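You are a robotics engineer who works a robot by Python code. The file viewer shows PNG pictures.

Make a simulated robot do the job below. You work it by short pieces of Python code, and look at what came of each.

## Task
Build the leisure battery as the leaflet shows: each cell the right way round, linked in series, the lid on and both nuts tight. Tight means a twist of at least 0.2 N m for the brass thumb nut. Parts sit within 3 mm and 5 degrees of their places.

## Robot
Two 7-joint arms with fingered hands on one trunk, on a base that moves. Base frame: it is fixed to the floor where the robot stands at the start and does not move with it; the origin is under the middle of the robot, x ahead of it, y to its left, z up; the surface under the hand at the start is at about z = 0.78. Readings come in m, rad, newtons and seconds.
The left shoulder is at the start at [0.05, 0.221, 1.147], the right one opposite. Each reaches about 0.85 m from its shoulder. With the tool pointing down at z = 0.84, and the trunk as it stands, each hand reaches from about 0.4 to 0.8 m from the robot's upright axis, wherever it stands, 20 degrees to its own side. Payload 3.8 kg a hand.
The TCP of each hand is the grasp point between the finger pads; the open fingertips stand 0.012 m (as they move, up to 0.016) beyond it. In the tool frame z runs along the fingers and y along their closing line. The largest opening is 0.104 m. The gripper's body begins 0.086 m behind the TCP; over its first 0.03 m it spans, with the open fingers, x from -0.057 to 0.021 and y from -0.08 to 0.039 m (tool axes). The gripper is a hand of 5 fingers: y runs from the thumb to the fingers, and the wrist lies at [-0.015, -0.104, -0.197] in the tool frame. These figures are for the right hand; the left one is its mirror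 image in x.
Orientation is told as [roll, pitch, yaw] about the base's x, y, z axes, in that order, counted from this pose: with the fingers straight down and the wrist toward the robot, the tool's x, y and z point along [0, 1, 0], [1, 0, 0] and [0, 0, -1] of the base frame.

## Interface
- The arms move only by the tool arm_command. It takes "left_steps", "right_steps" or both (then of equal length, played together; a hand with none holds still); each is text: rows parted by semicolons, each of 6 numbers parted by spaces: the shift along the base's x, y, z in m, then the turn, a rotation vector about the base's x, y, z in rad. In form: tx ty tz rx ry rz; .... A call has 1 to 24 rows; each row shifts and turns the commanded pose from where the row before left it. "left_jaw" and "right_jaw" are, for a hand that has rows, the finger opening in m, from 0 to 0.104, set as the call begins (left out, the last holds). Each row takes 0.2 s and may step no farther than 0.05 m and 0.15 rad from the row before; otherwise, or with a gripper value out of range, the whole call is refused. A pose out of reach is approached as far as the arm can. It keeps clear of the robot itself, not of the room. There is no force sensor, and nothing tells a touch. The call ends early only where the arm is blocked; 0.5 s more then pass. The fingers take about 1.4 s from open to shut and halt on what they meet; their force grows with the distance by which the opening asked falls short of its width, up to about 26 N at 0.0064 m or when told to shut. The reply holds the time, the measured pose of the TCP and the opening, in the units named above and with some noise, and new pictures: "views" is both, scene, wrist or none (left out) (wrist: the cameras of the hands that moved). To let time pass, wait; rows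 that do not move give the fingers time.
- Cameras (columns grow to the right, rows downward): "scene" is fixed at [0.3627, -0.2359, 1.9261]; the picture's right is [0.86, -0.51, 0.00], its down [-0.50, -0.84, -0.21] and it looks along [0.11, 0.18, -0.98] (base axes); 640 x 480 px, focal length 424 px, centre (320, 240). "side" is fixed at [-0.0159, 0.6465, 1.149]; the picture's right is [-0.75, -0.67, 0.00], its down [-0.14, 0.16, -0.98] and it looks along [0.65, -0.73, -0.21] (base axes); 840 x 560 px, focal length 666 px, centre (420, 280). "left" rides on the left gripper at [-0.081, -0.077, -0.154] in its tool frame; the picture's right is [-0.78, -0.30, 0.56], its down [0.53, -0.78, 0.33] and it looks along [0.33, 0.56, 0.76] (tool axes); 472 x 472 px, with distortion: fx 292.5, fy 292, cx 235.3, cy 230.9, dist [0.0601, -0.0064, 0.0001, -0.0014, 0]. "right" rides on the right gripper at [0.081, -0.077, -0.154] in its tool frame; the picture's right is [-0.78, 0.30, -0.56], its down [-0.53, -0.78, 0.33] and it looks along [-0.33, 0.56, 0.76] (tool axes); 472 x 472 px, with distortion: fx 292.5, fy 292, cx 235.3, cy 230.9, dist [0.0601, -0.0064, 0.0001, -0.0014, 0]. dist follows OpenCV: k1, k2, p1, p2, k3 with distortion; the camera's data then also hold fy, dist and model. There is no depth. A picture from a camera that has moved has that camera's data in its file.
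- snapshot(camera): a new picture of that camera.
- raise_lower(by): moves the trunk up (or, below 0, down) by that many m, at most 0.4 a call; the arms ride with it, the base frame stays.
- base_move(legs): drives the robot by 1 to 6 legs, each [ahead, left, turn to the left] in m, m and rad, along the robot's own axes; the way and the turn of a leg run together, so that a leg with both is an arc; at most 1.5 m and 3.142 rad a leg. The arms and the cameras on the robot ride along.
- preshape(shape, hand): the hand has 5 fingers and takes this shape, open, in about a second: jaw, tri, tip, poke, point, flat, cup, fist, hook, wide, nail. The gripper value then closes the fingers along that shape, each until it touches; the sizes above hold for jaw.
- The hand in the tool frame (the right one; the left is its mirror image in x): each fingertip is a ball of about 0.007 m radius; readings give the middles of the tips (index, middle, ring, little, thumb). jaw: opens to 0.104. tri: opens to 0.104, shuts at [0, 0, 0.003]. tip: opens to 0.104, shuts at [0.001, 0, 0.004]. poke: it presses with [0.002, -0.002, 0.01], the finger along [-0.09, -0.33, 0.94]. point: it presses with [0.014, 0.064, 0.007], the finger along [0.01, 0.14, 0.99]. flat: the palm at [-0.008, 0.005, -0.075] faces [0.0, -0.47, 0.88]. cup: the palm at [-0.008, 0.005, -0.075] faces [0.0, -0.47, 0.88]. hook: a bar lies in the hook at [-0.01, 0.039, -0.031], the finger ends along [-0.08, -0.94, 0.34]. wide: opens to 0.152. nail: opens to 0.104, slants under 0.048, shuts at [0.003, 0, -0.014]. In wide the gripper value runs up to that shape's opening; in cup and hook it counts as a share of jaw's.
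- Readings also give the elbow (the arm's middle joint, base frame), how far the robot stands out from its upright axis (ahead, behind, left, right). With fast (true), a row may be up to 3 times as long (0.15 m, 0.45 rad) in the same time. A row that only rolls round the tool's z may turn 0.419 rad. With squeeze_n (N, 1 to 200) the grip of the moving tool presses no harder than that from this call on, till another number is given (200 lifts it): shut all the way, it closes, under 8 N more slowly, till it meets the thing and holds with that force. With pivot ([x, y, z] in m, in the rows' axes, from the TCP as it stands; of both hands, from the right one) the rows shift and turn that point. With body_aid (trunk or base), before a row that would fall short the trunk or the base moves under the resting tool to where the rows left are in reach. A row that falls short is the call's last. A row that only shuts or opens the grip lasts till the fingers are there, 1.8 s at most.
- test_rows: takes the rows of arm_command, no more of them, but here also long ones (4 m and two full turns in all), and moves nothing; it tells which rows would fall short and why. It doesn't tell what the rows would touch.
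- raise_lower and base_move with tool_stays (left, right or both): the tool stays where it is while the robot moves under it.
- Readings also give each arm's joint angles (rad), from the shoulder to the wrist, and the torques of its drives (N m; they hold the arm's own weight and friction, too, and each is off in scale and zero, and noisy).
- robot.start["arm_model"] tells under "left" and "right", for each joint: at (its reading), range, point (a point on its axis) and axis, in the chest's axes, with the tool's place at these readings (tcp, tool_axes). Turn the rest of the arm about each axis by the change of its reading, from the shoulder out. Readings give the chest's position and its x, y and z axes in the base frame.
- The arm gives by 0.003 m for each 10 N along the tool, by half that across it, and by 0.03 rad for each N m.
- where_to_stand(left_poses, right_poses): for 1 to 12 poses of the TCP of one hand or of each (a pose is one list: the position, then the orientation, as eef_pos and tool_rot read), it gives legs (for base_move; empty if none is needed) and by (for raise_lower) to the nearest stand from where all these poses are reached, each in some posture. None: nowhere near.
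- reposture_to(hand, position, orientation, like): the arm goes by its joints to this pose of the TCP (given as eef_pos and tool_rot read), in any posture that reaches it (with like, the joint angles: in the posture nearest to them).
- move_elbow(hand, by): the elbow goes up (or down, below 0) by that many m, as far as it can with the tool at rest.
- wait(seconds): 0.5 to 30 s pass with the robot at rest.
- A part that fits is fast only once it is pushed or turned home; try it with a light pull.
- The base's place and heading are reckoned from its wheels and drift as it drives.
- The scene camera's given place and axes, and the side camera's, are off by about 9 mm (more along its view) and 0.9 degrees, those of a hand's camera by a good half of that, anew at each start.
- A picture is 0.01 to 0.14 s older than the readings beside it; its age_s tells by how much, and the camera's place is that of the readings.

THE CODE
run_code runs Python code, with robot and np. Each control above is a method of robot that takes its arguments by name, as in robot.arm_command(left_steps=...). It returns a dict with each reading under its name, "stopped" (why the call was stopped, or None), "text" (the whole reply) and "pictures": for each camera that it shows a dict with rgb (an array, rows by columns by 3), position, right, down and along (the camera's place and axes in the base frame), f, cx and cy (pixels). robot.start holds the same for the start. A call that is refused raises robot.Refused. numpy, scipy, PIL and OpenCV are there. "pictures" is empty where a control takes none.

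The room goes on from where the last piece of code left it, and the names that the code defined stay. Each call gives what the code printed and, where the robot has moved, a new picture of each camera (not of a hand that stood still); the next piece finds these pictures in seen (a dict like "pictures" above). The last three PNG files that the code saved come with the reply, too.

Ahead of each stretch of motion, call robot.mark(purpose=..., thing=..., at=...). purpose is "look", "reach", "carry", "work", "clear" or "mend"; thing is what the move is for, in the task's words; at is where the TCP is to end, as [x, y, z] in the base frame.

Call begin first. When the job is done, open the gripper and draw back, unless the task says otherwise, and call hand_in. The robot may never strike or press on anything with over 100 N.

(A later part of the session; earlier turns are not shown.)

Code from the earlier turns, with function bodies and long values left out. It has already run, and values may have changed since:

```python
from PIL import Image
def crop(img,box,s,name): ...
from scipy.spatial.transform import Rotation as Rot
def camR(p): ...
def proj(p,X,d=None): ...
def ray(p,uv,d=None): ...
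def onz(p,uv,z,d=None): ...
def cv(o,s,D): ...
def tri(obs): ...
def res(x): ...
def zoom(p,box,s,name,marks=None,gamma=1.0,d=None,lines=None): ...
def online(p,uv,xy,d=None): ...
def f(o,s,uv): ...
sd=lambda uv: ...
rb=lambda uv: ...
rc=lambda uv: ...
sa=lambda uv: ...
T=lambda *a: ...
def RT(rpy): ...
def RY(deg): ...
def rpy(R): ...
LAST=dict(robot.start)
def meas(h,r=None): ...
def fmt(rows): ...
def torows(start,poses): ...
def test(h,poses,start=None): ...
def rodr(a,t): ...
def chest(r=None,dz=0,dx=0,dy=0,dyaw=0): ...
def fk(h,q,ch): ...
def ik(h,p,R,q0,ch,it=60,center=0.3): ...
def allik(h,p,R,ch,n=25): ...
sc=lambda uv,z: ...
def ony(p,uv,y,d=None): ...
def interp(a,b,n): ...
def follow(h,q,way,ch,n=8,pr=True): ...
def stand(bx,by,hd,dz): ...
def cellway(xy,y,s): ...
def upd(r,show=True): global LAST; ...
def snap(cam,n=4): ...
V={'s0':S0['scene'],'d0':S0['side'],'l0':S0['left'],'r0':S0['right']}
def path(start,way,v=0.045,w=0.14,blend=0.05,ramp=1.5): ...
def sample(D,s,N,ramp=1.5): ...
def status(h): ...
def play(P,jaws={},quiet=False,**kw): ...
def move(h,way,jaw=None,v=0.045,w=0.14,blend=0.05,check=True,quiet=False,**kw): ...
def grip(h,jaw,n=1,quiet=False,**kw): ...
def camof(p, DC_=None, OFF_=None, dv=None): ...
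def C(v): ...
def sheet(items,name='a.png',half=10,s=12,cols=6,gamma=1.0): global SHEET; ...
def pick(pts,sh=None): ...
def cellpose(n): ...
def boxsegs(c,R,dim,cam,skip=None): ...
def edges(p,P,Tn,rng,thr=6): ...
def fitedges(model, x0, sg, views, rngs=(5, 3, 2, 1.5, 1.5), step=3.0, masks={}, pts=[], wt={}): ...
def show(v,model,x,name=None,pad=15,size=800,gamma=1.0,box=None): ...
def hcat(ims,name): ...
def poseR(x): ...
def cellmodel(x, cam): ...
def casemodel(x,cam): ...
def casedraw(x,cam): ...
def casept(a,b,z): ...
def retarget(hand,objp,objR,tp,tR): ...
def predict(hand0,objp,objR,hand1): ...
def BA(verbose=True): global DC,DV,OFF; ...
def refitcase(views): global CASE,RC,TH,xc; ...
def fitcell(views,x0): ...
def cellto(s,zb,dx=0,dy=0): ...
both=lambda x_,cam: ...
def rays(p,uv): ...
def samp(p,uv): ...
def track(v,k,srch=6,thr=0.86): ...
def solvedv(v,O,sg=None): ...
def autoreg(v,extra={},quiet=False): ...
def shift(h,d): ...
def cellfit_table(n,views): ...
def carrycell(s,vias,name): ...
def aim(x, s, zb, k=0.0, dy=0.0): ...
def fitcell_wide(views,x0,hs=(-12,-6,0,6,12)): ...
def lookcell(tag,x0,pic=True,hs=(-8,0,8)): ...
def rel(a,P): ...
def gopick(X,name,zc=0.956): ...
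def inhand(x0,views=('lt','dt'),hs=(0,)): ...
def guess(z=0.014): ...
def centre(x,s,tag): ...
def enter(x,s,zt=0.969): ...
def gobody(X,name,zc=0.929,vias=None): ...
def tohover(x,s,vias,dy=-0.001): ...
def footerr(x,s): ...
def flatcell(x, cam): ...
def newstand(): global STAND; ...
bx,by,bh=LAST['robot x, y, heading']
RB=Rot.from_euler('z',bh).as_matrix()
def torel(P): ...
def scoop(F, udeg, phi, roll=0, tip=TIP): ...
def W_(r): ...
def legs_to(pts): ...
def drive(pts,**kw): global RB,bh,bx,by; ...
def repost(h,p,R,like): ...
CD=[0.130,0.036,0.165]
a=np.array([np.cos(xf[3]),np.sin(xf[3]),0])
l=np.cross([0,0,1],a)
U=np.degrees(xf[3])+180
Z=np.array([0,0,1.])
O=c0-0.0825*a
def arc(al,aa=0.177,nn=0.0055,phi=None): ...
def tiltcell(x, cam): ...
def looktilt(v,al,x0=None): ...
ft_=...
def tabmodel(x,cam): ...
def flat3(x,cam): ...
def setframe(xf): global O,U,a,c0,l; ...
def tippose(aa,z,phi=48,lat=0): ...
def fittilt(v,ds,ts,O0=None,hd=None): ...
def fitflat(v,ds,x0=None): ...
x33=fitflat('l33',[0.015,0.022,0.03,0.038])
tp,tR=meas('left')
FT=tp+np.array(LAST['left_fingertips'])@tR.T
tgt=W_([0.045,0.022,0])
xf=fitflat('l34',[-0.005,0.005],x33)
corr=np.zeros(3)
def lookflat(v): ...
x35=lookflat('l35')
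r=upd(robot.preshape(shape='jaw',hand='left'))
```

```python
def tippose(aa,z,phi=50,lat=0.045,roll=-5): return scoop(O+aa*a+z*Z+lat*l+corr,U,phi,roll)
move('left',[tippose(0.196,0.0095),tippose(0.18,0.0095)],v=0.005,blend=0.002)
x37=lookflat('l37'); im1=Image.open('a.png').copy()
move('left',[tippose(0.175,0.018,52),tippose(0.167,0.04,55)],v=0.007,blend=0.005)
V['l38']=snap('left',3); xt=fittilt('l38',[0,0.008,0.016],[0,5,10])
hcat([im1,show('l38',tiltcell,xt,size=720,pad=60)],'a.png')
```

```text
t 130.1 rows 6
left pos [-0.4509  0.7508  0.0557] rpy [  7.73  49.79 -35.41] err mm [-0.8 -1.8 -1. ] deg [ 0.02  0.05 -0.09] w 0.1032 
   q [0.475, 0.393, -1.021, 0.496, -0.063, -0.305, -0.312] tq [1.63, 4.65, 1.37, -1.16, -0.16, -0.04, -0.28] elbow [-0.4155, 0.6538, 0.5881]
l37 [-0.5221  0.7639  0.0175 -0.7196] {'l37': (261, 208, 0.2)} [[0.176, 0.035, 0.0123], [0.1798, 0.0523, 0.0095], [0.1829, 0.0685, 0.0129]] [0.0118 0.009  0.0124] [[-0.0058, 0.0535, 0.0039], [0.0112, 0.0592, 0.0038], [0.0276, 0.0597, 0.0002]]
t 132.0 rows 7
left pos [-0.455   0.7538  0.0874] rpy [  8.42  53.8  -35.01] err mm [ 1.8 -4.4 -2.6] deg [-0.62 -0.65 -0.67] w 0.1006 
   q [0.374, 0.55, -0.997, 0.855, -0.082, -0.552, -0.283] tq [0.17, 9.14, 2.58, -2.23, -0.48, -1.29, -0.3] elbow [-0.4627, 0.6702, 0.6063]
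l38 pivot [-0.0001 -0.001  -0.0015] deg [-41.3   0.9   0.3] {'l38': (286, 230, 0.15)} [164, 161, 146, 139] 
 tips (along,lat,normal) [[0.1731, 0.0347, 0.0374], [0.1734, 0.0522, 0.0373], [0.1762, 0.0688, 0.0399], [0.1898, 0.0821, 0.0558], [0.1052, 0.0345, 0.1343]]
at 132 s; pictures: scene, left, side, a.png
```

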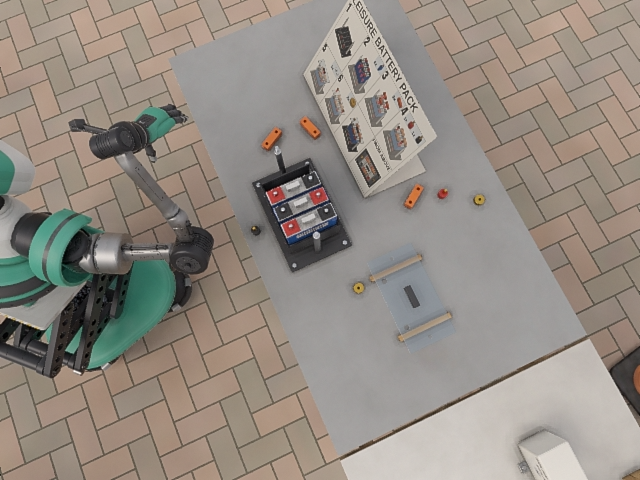

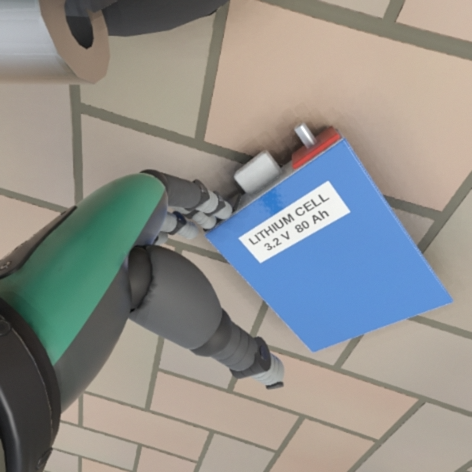

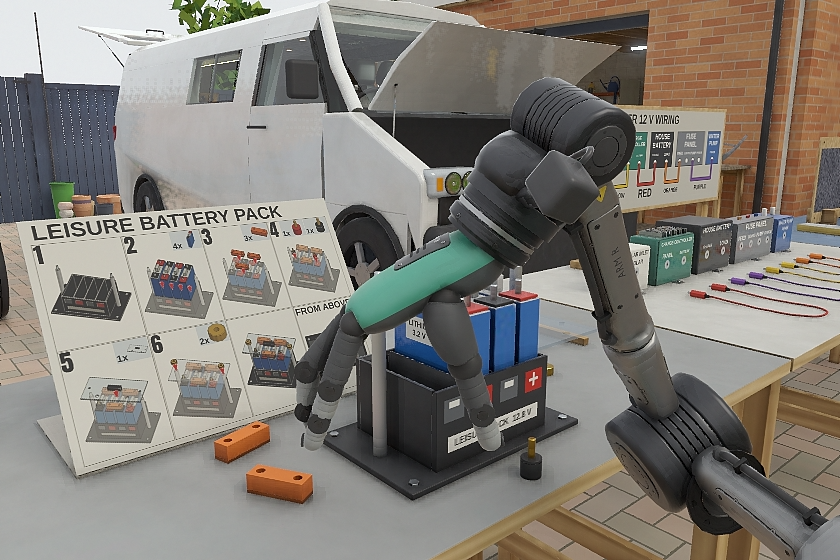

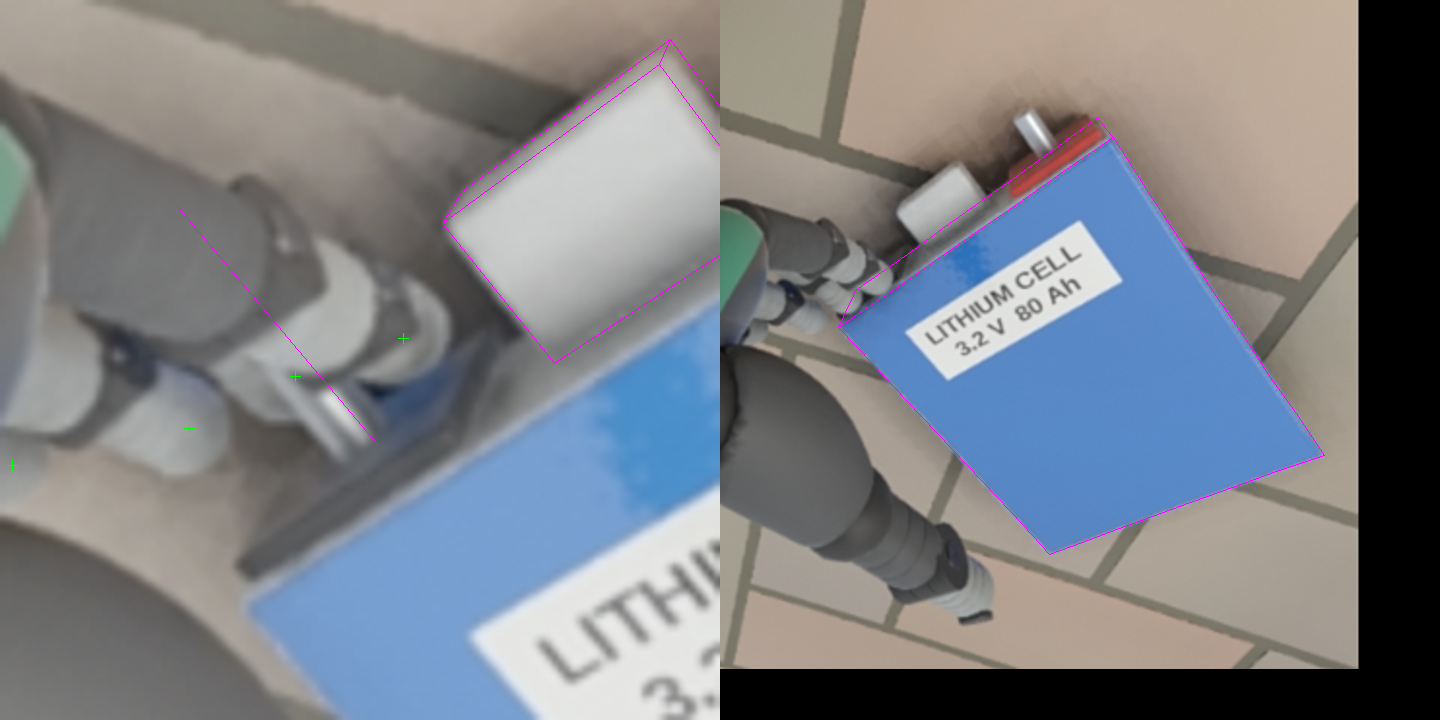

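```python
def labelsegs(Q,org,lb):
    a0,a1,w=lb; P=[org+Q@[aa,ll,CD[1]] for aa,ll in [(a0,-w),(a0,w),(a1,w),(a1,-w)]]
    return [(P[i],P[(i+1)%4],True) for i in range(4)]
def tq_(x): return Rot.from_euler('z',x[3]).as_matrix()@Rot.from_euler('y',-x[4]).as_matrix()@Rot.from_euler('x',x[5]).as_matrix()
x35f=np.r_[x35[:3]-0.0825*a-[0,0,0.018],x35[3],0,0]
LB,inf=fitedges(lambda y,cam: labelsegs(tq_(x35f),x35f[:3],y),[0.118,0.148,0.038],[.01]*3,['l35'],rngs=(8,5,3,2)); print(LB,inf['n'])
_tc=tiltcell
def tiltcell(x,cam):
    S=_tc(x,cam); Q=tq_(x)
    S=[(A,B,vis and (A-x[:3])@Q[:,2]>0.03 and (B-x[:3])@Q[:,2]>0.03) for A,B,vis in S]
    return S+labelsegs(Q,x[:3],LB)
O33=np.array([-0.5,0.7455,0])-0.0825*a
res=[]
for d in [0.015,0.022,0.029,0.036]:
    for t in [0,3,6,9]:
        x,inf=fitedges(tiltcell,[*(O33-d*a),xf[3],np.radians(t),0],[.02,.02,.001,.05,.1,.01],['l33'],rngs=(7,4,2,1.5),step=4); res.append((inf['n']['l33'][1],inf['n']['l33'][0],((x[:3]-O33)@np.array([a,l,Z]).T).round(4),np.degrees(x[3:]).round(1),x))
res.sort(key=lambda r:-r[0])
for r in res[:5]: print(r[:4])
x=res[0][4]; tp,tR=V['l33']['tool']; print((((tp+ft_@tR.T)-x[:3])@tq_(x)).round(4))
show('l33',tiltcell,x,'a.png',size=800,pad=50)
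```

```text
[0.1144 0.1449 0.0416] {'l35': (102, 90, 0.03)}
(161, 182, array([-0.0271, -0.    , -0.    ]), array([-41.1,   0.2,  -0.2]))
(148, 166, array([-0.0268, -0.0011,  0.0003]), array([-41.6,   0.3,   0.4]))
(148, 166, array([-0.0268, -0.0011,  0.0003]), array([-41.6,   0.3,   0.4]))
(148, 166, array([-0.0268, -0.0011,  0.0003]), array([-41.6,   0.3,   0.4]))
(148, 166, array([-0.0268, -0.0011,  0.0003]), array([-41.6,   0.3,   0.4]))
[[ 0.188  -0.0091  0.029 ]
 [ 0.1882  0.0077  0.0272]
 [ 0.1927  0.0244  0.0295]
 [ 0.2048  0.04    0.0444]
 [ 0.1141 -0.0023  0.1185]]
at 132 s; pictures: a.png
```

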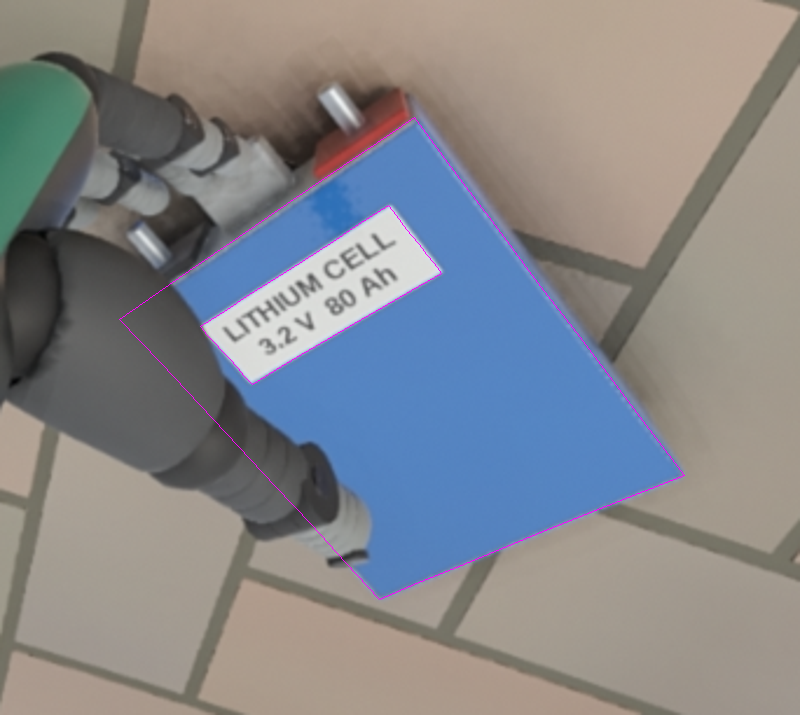

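```python
def tippose(aa,z,phi=52,lat=0.0378,roll=-2): return scoop(O+aa*a+z*Z+lat*l+corr,U,phi,roll)
print(test('left',[tippose(0.2,0.035),tippose(0.198,0.009),tippose(0.178,0.009)]))
move('left',[tippose(0.2,0.036),tippose(0.199,0.0095)],v=0.015,blend=0.01)
x39=lookflat('l39')
```

```text
every row is in reach
left fingertips at the last pose, as now bent (base frame): [[-0.431, 0.722, 0.009], [-0.42, 0.735, 0.007], [-0.407, 0.746, 0.01], [-0.388, 0.749, 0.025], [-0.484, 0.772, 0.102]]
t 133.8 rows 6
left pos [-0.441   0.7351  0.0562] rpy [  2.58  52.14 -39.02] err mm [-3.3 -0.3 -2. ] deg [-0.2   0.4   0.18] w 0.1036 
   q [0.49, 0.361, -1.031, 0.513, 0.037, -0.41, -0.415] tq [2.44, 2.8, 1.26, -0.71, -0.22, 0.02, -0.23] elbow [-0.4051, 0.6486, 0.5867]
l39 [-0.5224  0.7637  0.0185 -0.7206] {'l39': (263, 212, 0.18)} [[0.1962, 0.0271, 0.0085], [0.1954, 0.0446, 0.0068], [0.199, 0.0612, 0.0092]] [0.009  0.0073 0.0097] [[-0.0065, 0.0578, 0.0023], [0.011, 0.059, 0.0042], [0.0276, 0.0597, 0.0002]]
at 134 s; pictures: scene, left, side, a.png
```

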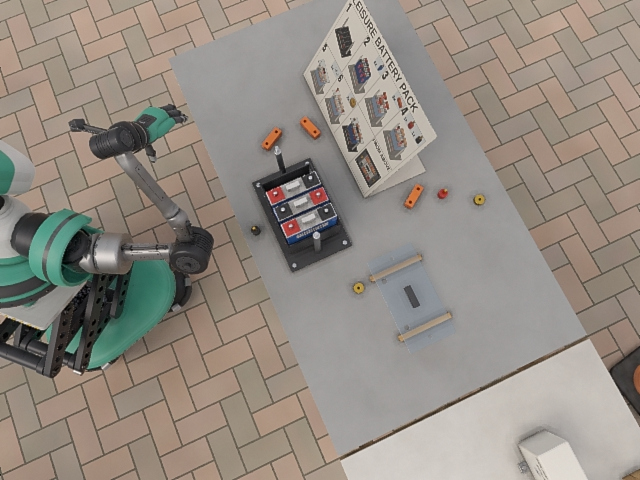

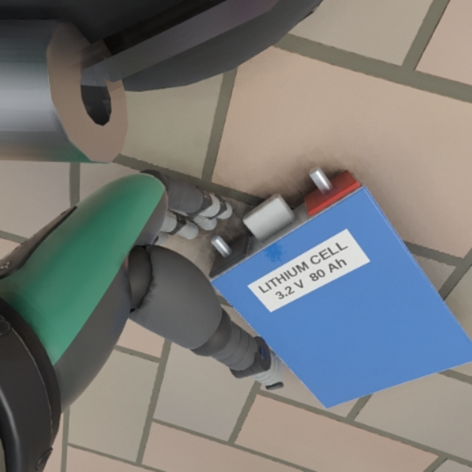

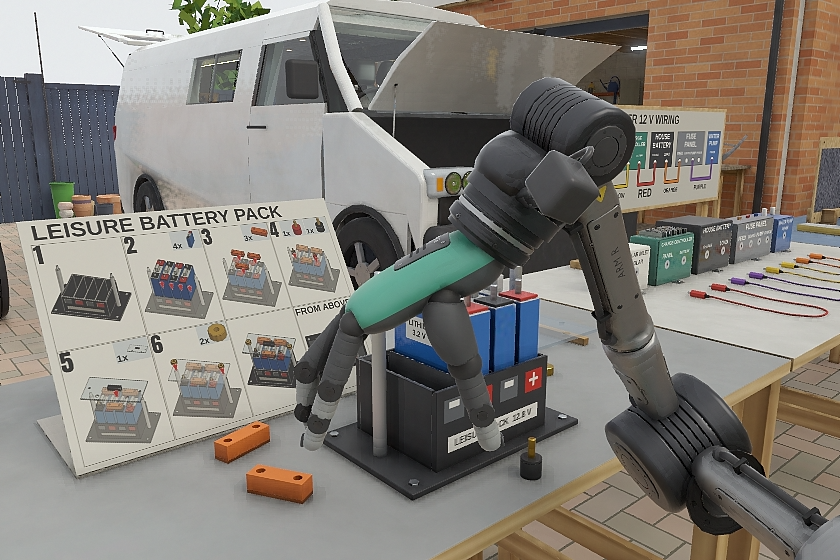

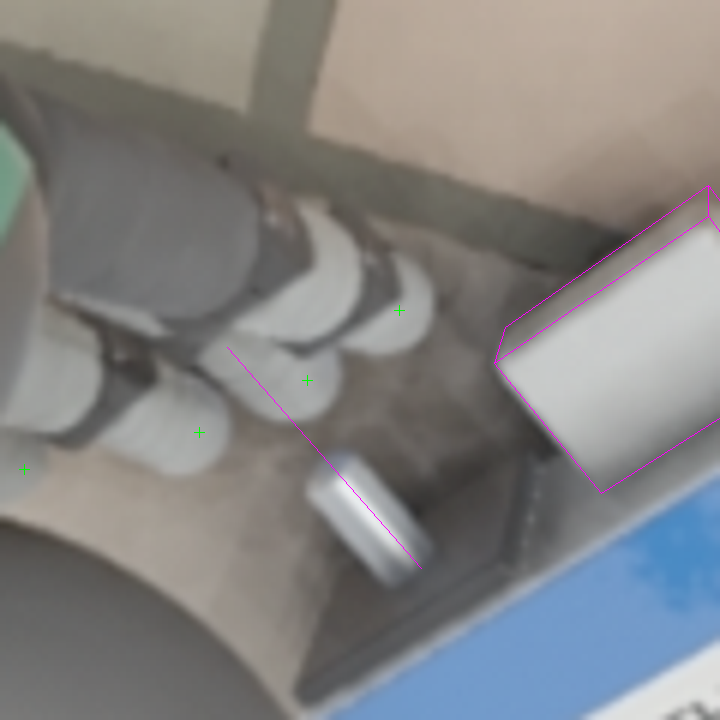

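```python
tq_a=np.array(LAST['left_joint torques'])
move('left',[tippose(0.182,0.0098)],v=0.005)
x40=lookflat('l40'); im1=Image.open('a.png').copy()
move('left',[tippose(0.178,0.018,53),tippose(0.172,0.04,56)],v=0.007,blend=0.005)
V['l41']=snap('left',3); xt=fittilt('l41',[0,0.008],[0,5,10])
hcat([im1,show('l41',tiltcell,xt,size=720,pad=60)],'a.png')
```

```text
t 135.0 rows 5
left pos [-0.4497  0.746   0.0558] rpy [  2.75  51.68 -39.08] err mm [ 0.8 -0.6 -2.7] deg [-0.41 -0.02 -0.01] w 0.1036 
   q [0.501, 0.367, -1.031, 0.466, 0.077, -0.358, -0.454] tq [2.06, 5.88, 1.55, -1.95, -0.3, -0.45, -0.25] elbow [-0.4062, 0.652, 0.5882]
l40 [-0.5206  0.7646  0.0187 -0.7214] {'l40': (267, 217, 0.2)} [[0.1821, 0.0277, 0.0081], [0.1817, 0.045, 0.0058], [0.1849, 0.0618, 0.0089]] [0.0088 0.0065 0.0097] [[-0.0065, 0.0578, 0.0023], [0.0108, 0.0598, 0.0043], [0.0276, 0.0597, 0.0002]]
t 137.5 rows 7
left pos [-0.4544  0.7501  0.0905] rpy [  3.21  55.75 -38.79] err mm [ 1.  -0.7 -0.4] deg [-0.28 -0.03 -0.22] w 0.1036 
   q [0.394, 0.536, -1.005, 0.846, 0.005, -0.609, -0.372] tq [1.42, 4.46, 1.8, -0.15, -0.35, -0.2, -0.2] elbow [-0.4524, 0.6691, 0.6038]
l41 pivot [-0.003  -0.0012 -0.0002] deg [-38.9   0.3  -0. ] {'l41': (372, 335, 0.11)} [203, 203, 203, 111] 
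 tips (along,lat,normal) [[0.1782, 0.0223, 0.0406], [0.1771, 0.0396, 0.0388], [0.1825, 0.0563, 0.0413], [0.1969, 0.0698, 0.0563], [0.1124, 0.0291, 0.1386]]
at 138 s; pictures: scene, left, side, a.png
```

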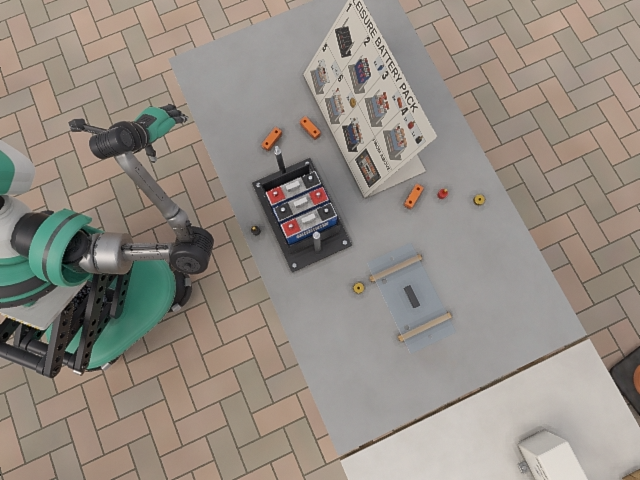

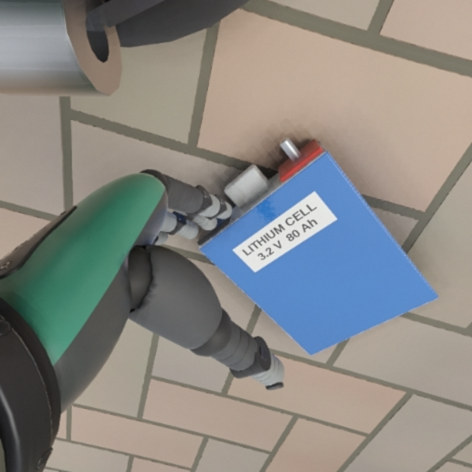

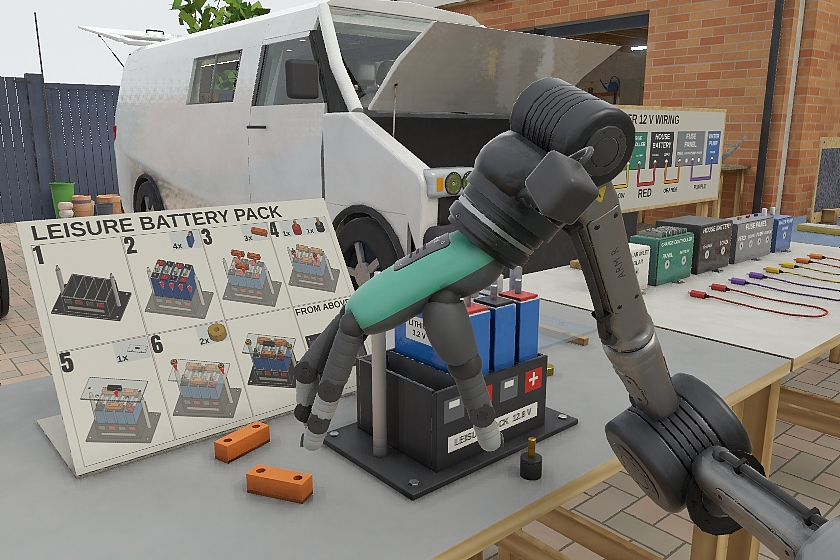

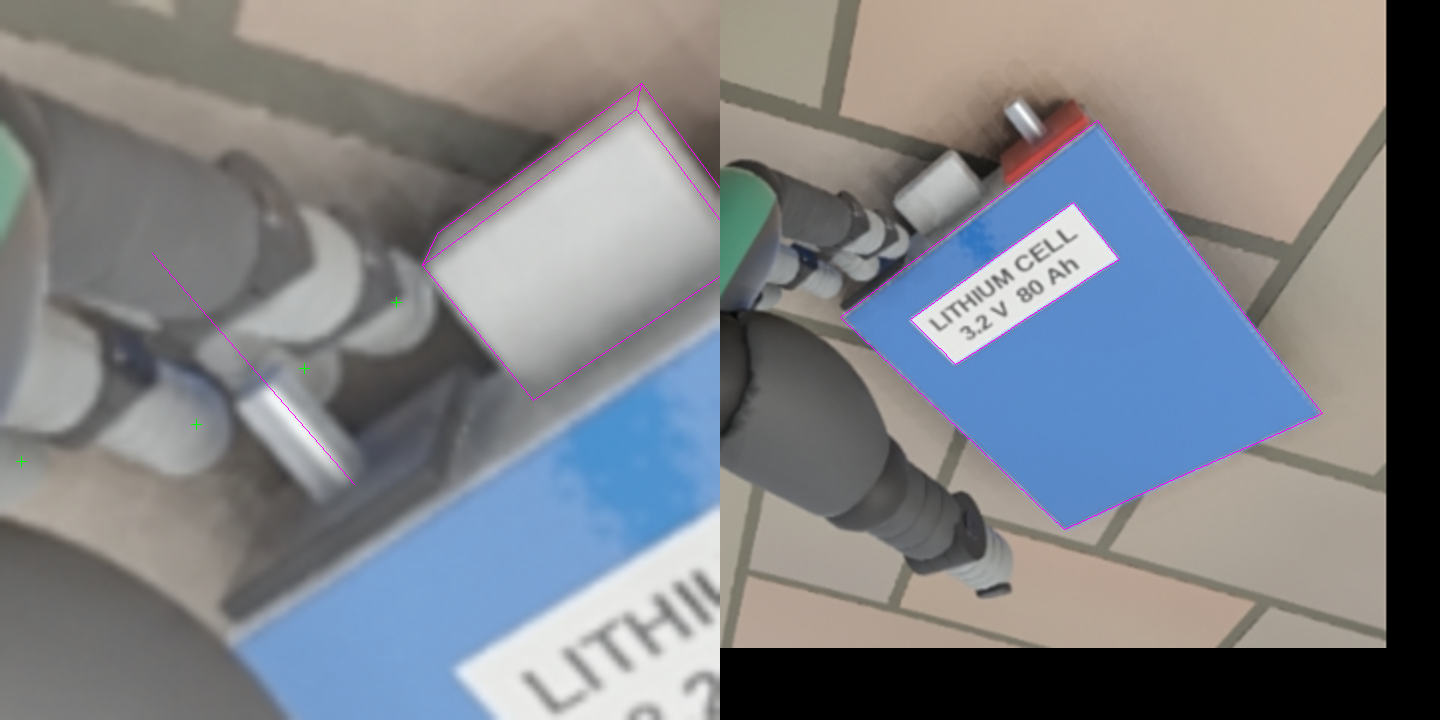

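```python
xf=np.r_[xt[:3]+0.0825*np.array([np.cos(xt[3]),np.sin(xt[3]),0]),xt[3]]; xf[2]=0.018; setframe(xf)
TM=np.array([0.011,0.0592,0.004])
def tippose(aa,z,phi=54,lat=-0.006,roll=7): return scoop(O+aa*a+z*Z+lat*l+corr,U,phi,roll,tip=TM)
print(test('left',[tippose(0.203,0.04),tippose(0.198,0.0075),tippose(0.175,0.0075)]))
move('left',[tippose(0.203,0.042,lat=0.015,roll=2),tippose(0.2,0.02),tippose(0.197,0.0078)],v=0.014,blend=0.01)
x42=lookflat('l42')
```

```text
every row is in reach
left fingertips at the last pose, as now bent (base frame): [[-0.466, 0.692, 0.009], [-0.456, 0.705, 0.006], [-0.442, 0.716, 0.005], [-0.421, 0.721, 0.018], [-0.508, 0.749, 0.104]]
t 139.2 rows 7
left pos [-0.465   0.7056  0.0582] rpy [-12.03  53.34 -48.7 ] err mm [ 0.3 -2.6 -0.8] deg [-0.15  0.06 -0.14] w 0.1036 
   q [0.517, 0.298, -1.033, 0.398, 0.309, -0.471, -0.679] tq [1.69, 4.46, 1.37, -1.33, -0.22, -0.06, -0.25] elbow [-0.3891, 0.64, 0.583]
l42 [-0.5216  0.7698  0.018  -0.6772] {'l42': (295, 235, 0.29)} [[0.199, -0.027, 0.0113], [0.1973, -0.0104, 0.0068], [0.1996, 0.0059, 0.0073]] [0.0113 0.0068 0.0073] [[-0.0065, 0.0578, 0.0023], [0.0106, 0.0587, 0.0051], [0.0267, 0.058, 0.0018]]
at 139 s; pictures: scene, left, side, a.png
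```

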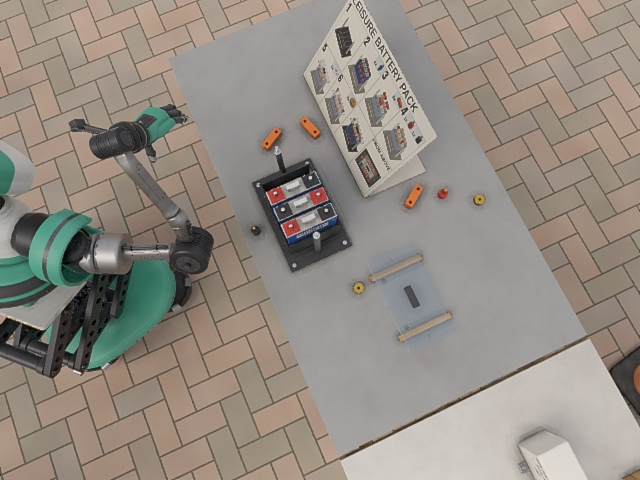

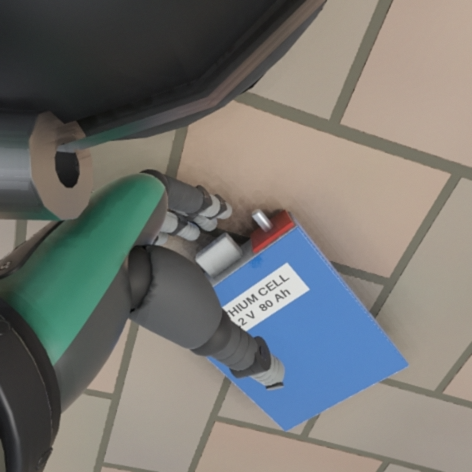

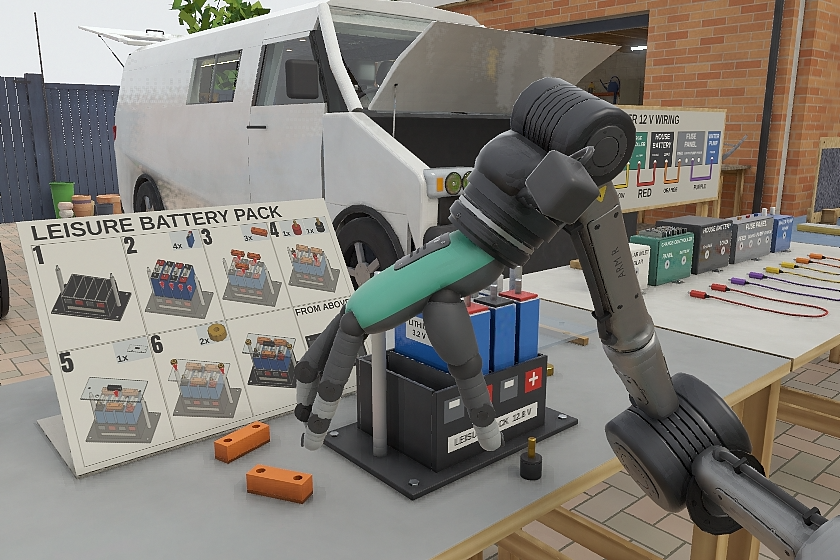

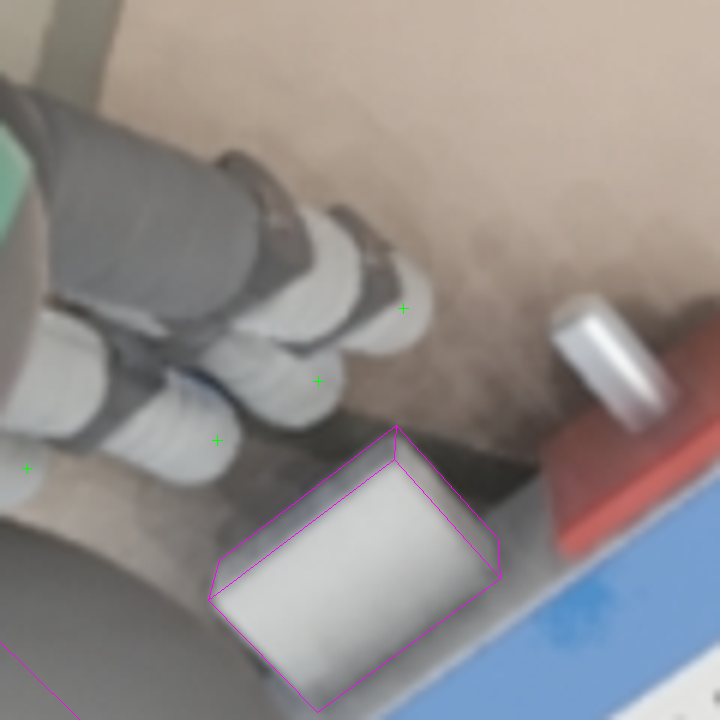

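```python
move('left',[tippose(0.19,0.0086),tippose(0.179,0.0086)],v=0.005,blend=0.002)
x43=lookflat('l43'); xt=fittilt('l43',[0,0.004],[0,2])
```

```text
t 140.9 rows 6
left pos [-0.4669  0.7092  0.0536] rpy [ -9.68  49.56 -47.61] err mm [ 12.4 -10.3  -6.2] deg [-1.98 -3.56 -0.89] w 0.1035 
   q [0.494, 0.335, -1.009, 0.424, 0.398, -0.394, -0.794] tq [1.37, 13.8, 2.26, -7.66, -1.14, -0.98, -0.06] elbow [-0.4002, 0.6431, 0.5835]
l43 [-0.5228  0.77    0.0176 -0.6751] {'l43': (301, 242, 0.29)} [[0.1993, -0.0245, 0.0093], [0.1976, -0.0079, 0.0071], [0.2019, 0.0081, 0.0073]] [0.0088 0.0067 0.0069] [[-0.0065, 0.0578, 0.0023], [0.0102, 0.0567, 0.0041], [0.0262, 0.0577, -0.0001]]
l43 pivot [ 0.0008 -0.0002  0.0007] deg [-39.    0.5   0.4] {'l43': (284, 258, 0.1)} [164, 164, 164, 99] 
 tips (along,lat,normal) [[0.198, -0.0226, 0.0067], [0.1963, -0.006, 0.0044], [0.2005, 0.0101, 0.0045], [0.2141, 0.0274, 0.0166], [0.1232, -0.0037, 0.0962]]
at 141 s; pictures: scene, left, side, a.png
```

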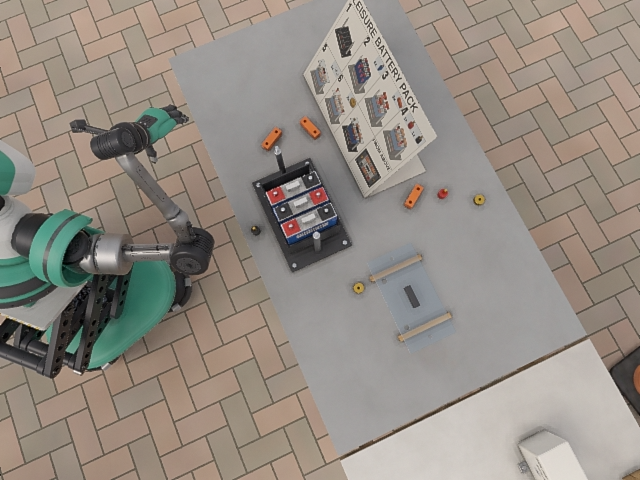

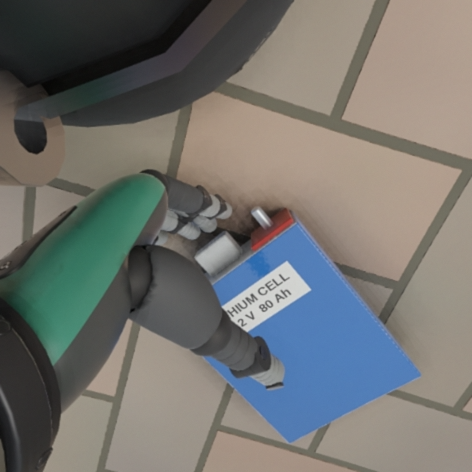

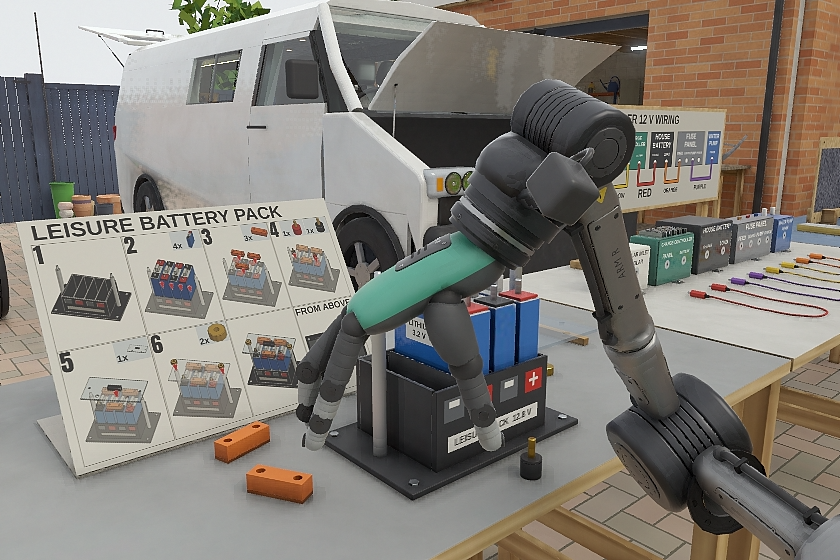

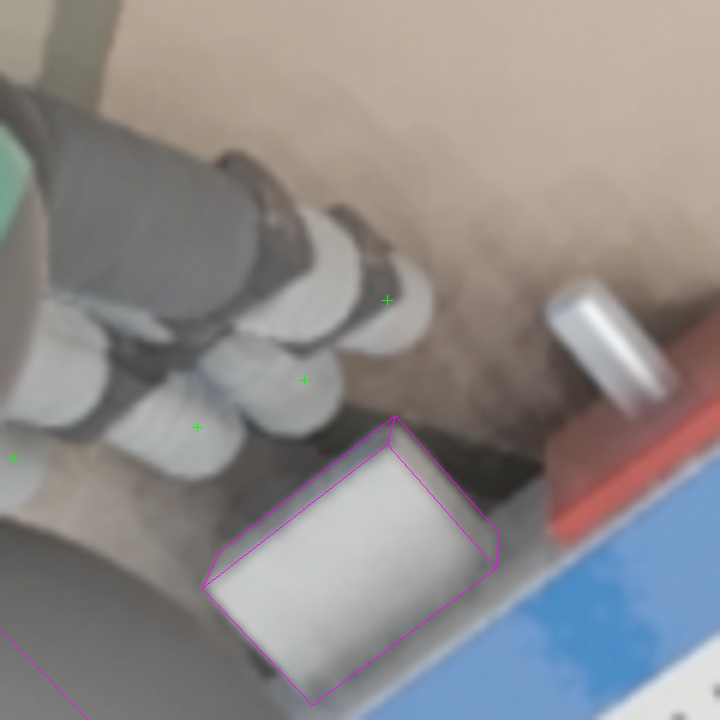

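```python
move('left',[tippose(0.196,0.0095),tippose(0.197,0.012),tippose(0.188,0.0115)],v=0.005,blend=0.002)
x44=lookflat('l44'); im1=Image.open('a.png').copy()
move('left',[tippose(0.185,0.0075)],v=0.003)
x45=lookflat('l45'); hcat([im1,Image.open('a.png').copy()],'a.png')
```

```text
t 142.8 rows 7
left pos [-0.47    0.7107  0.0608] rpy [-11.86  52.37 -49.16] err mm [ 2.3 -3.1 -1.9] deg [-0.81 -0.66 -0.74] w 0.1039 
   q [0.485, 0.356, -1.023, 0.489, 0.321, -0.483, -0.695] tq [3.85, 5.76, 2.25, -2.33, -0.67, -0.01, -0.11] elbow [-0.4059, 0.647, 0.5836]
l44 [-0.5217  0.77    0.0168 -0.6754] {'l44': (294, 240, 0.31)} [[0.1927, -0.0266, 0.0156], [0.1929, -0.0097, 0.0105], [0.2006, 0.0081, 0.0093]] [0.0145 0.0093 0.0082] [[-0.0065, 0.0578, 0.0023], [0.0109, 0.0601, 0.0042], [0.0289, 0.0637, -0.0024]]
t 144.1 rows 4
left pos [-0.4704  0.7119  0.0563] rpy [-10.89  52.08 -48.36] err mm [ 4.2 -3.8 -2.4] deg [-0.63 -1.3  -0.71] w 0.1037 
   q [0.522, 0.293, -1.016, 0.351, 0.356, -0.41, -0.75] tq [0.45, 7.16, 1.82, -3.95, -0.48, -0.4, -0.13] elbow [-0.3859, 0.6361, 0.5798]
l45 [-0.5224  0.7689  0.017  -0.6748] {'l45': (291, 236, 0.25)} [[0.1918, -0.0243, 0.011], [0.1894, -0.0079, 0.0085], [0.1924, 0.0101, 0.0095]] [0.0101 0.0076 0.0085] [[-0.0065, 0.0578, 0.0023], [0.01, 0.0566, 0.0048], [0.0278, 0.0559, 0.0008]]
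at 144 s; pictures: scene, side, a.png
```

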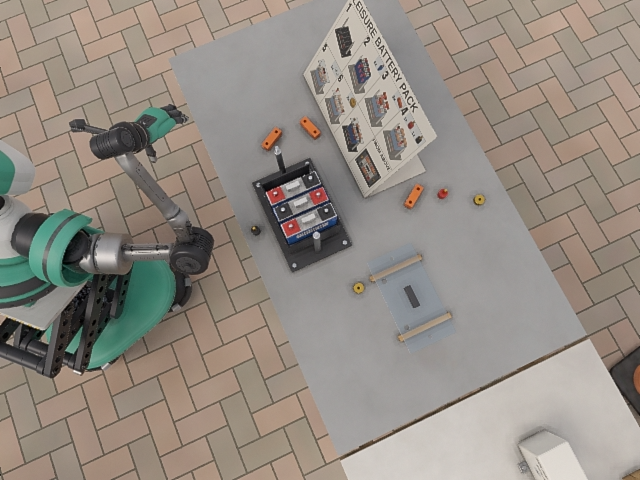

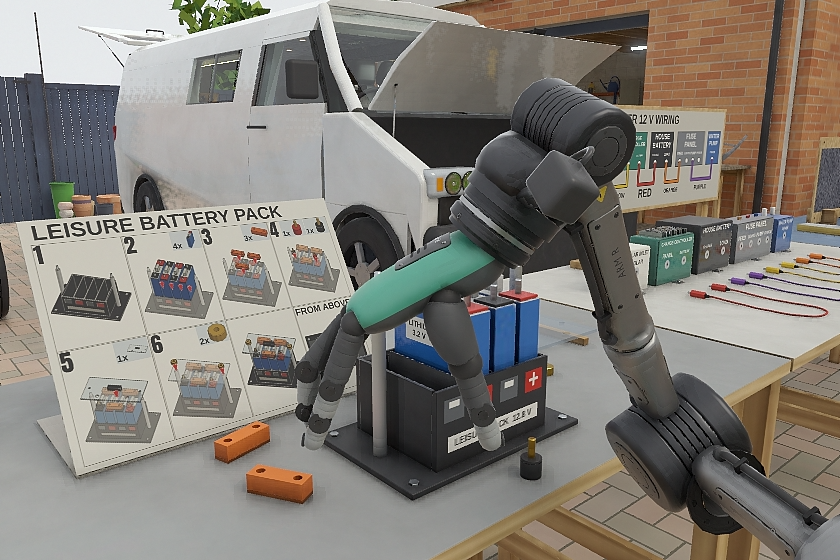

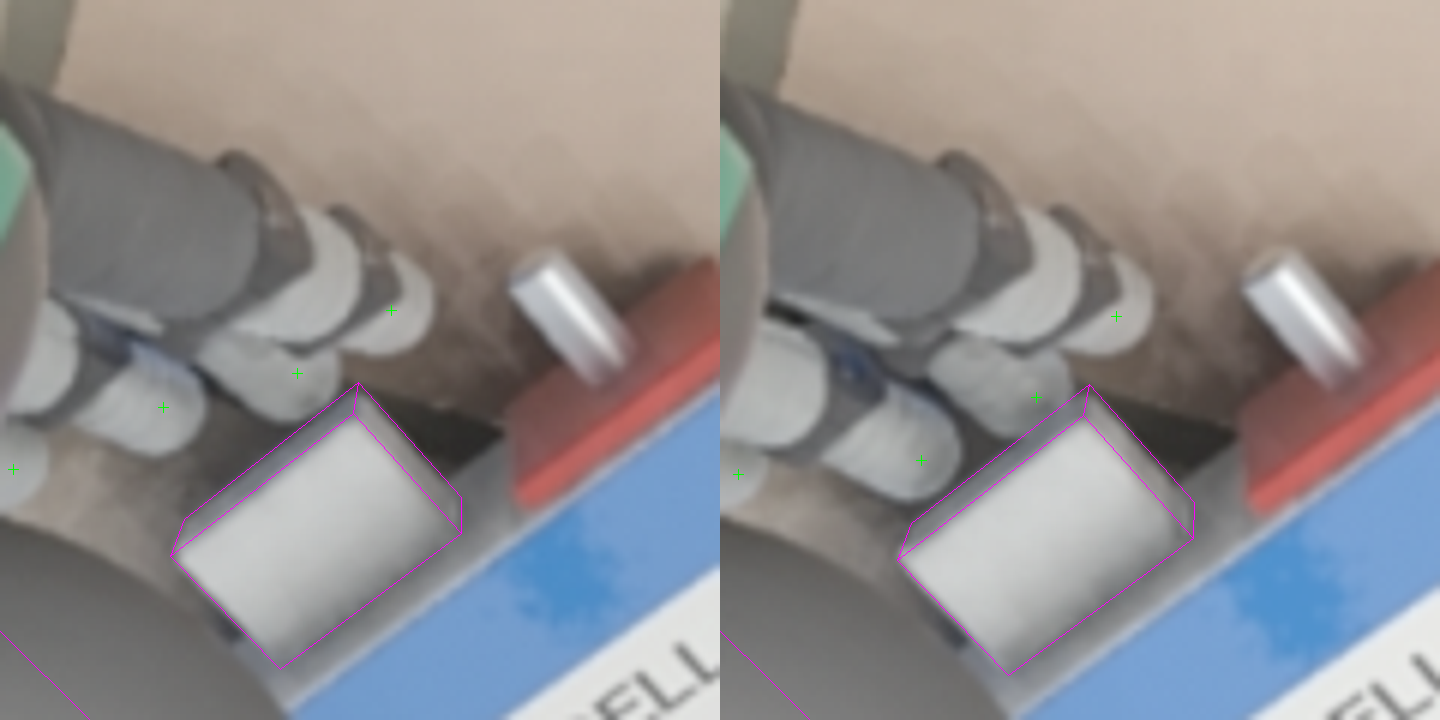

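```python
move('left',[tippose(0.179,0.0105,54.5),tippose(0.173,0.018,56),tippose(0.165,0.036,59)],v=0.006,blend=0.004)
V['l46']=snap('left',3); xt=fittilt('l46',[0.005,0.012,0.02],[0,4,8])
hcat([zoom(V['l46'],(160,160,280,280),6,None,gamma=0.7),show('l46',tiltcell,xt,size=720,pad=60)],'a.png')
```

```text
t 146.2 rows 8
left pos [-0.4858  0.7241  0.0879] rpy [-13.35  58.1  -50.65] err mm [ 0.7 -1.6 -1.9] deg [-0.13 -0.15 -0.38] w 0.096 
   q [0.436, 0.492, -1.073, 0.745, 0.216, -0.672, -0.511] tq [0.74, 4.36, 1.24, -0.39, -0.24, -0.38, -0.22] elbow [-0.4406, 0.6651, 0.5978]
l46 pivot [-0.0147  0.001  -0.0005] deg [-40.    0.4   0.2] {'l46': (259, 229, 0.06)} [126, 126, 126, 126] 
 tips (along,lat,normal) [[0.1828, -0.0214, 0.0379], [0.1768, -0.0039, 0.0409], [0.1841, 0.0128, 0.0332], [0.1994, 0.0289, 0.0449], [0.1222, -0.0028, 0.1373]]
at 146 s; pictures: scene, left, side, a.png
```

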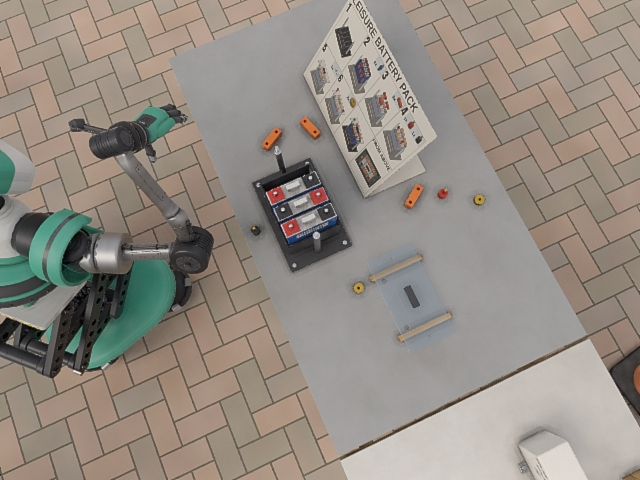

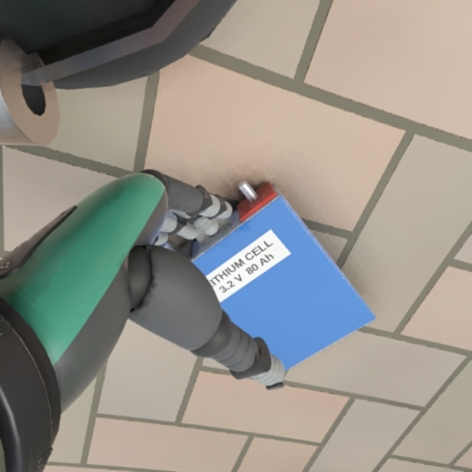

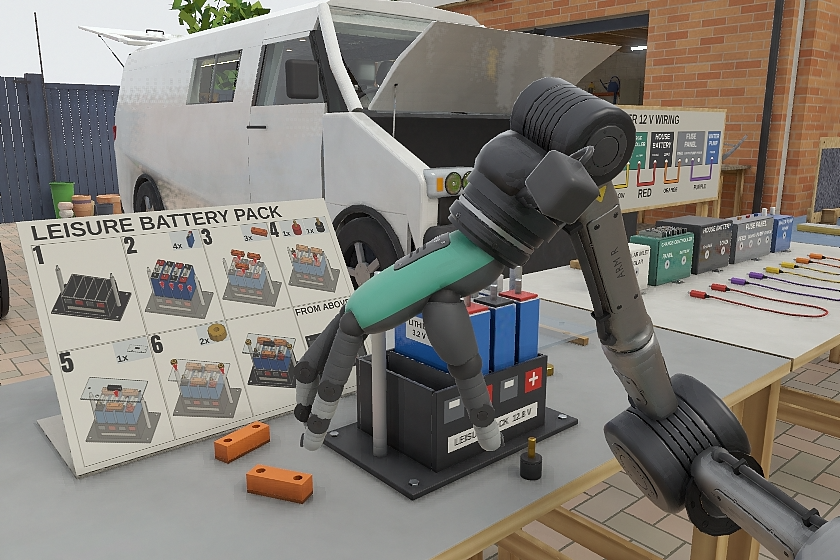

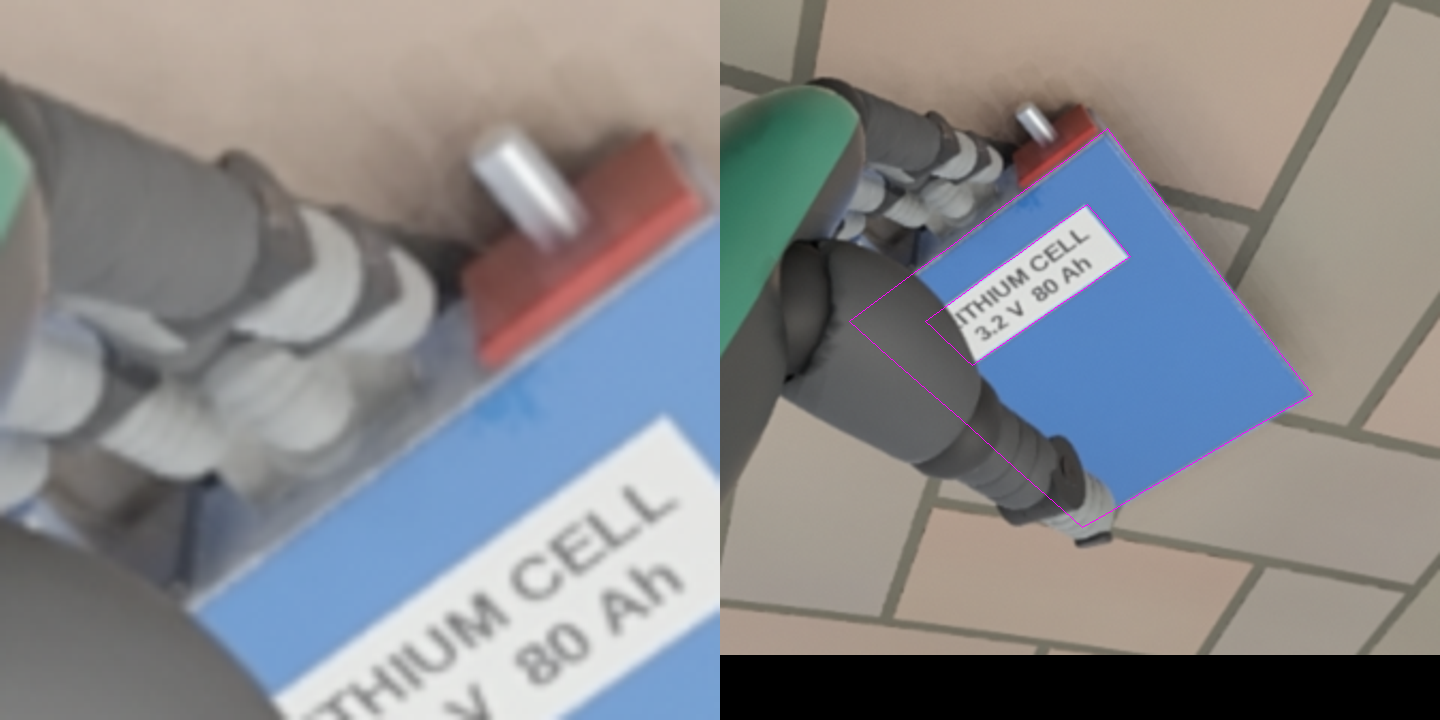

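```python
def fromtilt(xt):
    global xf
    xf=np.r_[xt[:3]+0.0825*np.array([np.cos(xt[3]),np.sin(xt[3]),0]),xt[3]]; xf[2]=0.018; setframe(xf)
fromtilt(xt); PSI=23
def sp(s,z,phi=54,lat=0.0,roll=0):
    # middle ball centre: s back from the stud's tip along the line of push, lat to the side of it
    b=a*np.cos(np.radians(PSI))+l*np.sin(np.radians(PSI)); n=np.cross(Z,b)
    return scoop(O+0.187*a+0.046*l+s*b+lat*n+z*Z+corr,U+PSI,phi,roll,tip=TM)
p1,R1=sp(0.015,0.04); d=RB@[0.01,0.025,0]
move('left',[(p1-d,R1)],v=0.02,jaw=0.104)
drive([(bx+d[0],by+d[1],np.degrees(bh))])
V['l47']=snap('left',3); xt=fittilt('l47',[-0.004,0.004],[0]); fromtilt(xt)
print(torel(O+0.187*a+0.045*l),test('left',[sp(0.01,0.012),sp(-0.005,0.006)]))
move('left',[sp(0.011,0.0125)],v=0.012)
def lookstud(v,name='a.png'):
    V[v]=snap('left',3); x=fittilt(v,[0,0.005],[0]); Q=tq_(x); p_=C(v)
    tp,tR=V[v]['tool']; FT=tp+np.array(LAST['left_fingertips'])@tR.T
    b=Q[:,0]*np.cos(np.radians(PSI))+Q[:,1]*np.sin(np.radians(PSI)); s0=x[:3]+Q@[0.187,0.046,0.007]
    L=[proj(p_,[s0-0.01*b,s0+0.02*b]),proj(p_,[x[:3]+Q@[0.168,0.045,0.018],x[:3]+Q@[0.187,0.045,0.018]])]
    print(LAST['left_fingertips'][:3],'middle s,lat,z',[round(float(t),4) for t in((FT[1]-s0)@b,(FT[1]-s0)@np.cross(Z,b),FT[1][2])])
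    zoom(V[v],(170,180,250,260),9,name,marks=proj(p_,FT),lines=L,gamma=0.7); return x
xt=lookstud('l48')
```

```text
t 148.2 rows 5
left pos [-0.4353  0.7131  0.0879] rpy [ -0.17  54.2  -17.25] err mm [ 0.4 -1.2 -2.3] deg [-0.04  0.22 -0.14] w 0.1038 
   q [0.426, 0.492, -0.922, 0.845, 0.29, -0.702, -0.29] tq [2.02, 4.8, 2.18, 0.01, -0.24, -0.16, -0.18] elbow [-0.4409, 0.6688, 0.5998]
t 149.6 stopped: None
[-0.334, 0.3452, 0.71] [0.559, 0.377, 0.412, 0.573]
l47 pivot [-0.0009  0.0022  0.0004] deg [-39.9   0.4   0.3] {'l47': (331, 305, 0.13)} [171, 171] 
 tips (along,lat,normal) [[0.2104, 0.0331, 0.0381], [0.2036, 0.0493, 0.0367], [0.1987, 0.0656, 0.0377], [0.2064, 0.0844, 0.0524], [0.1449, 0.0133, 0.134]]
[0.1929 0.3643 0.    ] every row is in reach
left fingertips at the last pose, as now bent (base frame): [[-0.434, 0.732, 0.007], [-0.43, 0.749, 0.005], [-0.422, 0.764, 0.007], [-0.404, 0.774, 0.021], [-0.498, 0.758, 0.103]]
t 151.4 rows 4
left pos [-0.4486  0.7427  0.0608] rpy [ -0.34  54.03 -17.19] err mm [-1.2 -0.8 -1.9] deg [-0.18  0.09 -0.02] w 0.1038 
   q [0.538, 0.325, -0.929, 0.461, 0.34, -0.525, -0.403] tq [2.36, 3.33, 1.54, -0.76, -0.23, -0.16, -0.2] elbow [-0.3965, 0.6762, 0.5842]
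l48 pivot [ 0.0008 -0.0015 -0.0003] deg [-39.8   0.3   0.1] {'l48': (334, 308, 0.1)} [181, 181] 
 tips (along,lat,normal) [[0.2034, 0.034, 0.0117], [0.1965, 0.0502, 0.0104], [0.1916, 0.0665, 0.0114], [0.1992, 0.0853, 0.0262], [0.1375, 0.0138, 0.1074]]
[[-0.0065, 0.0578, 0.0023], [0.0111, 0.0588, 0.0031], [0.028, 0.059, 0.001]] middle s,lat,z [0.0104, 0.0002, 0.0114]
at 151 s; pictures: scene, right, left, side, a.png
```

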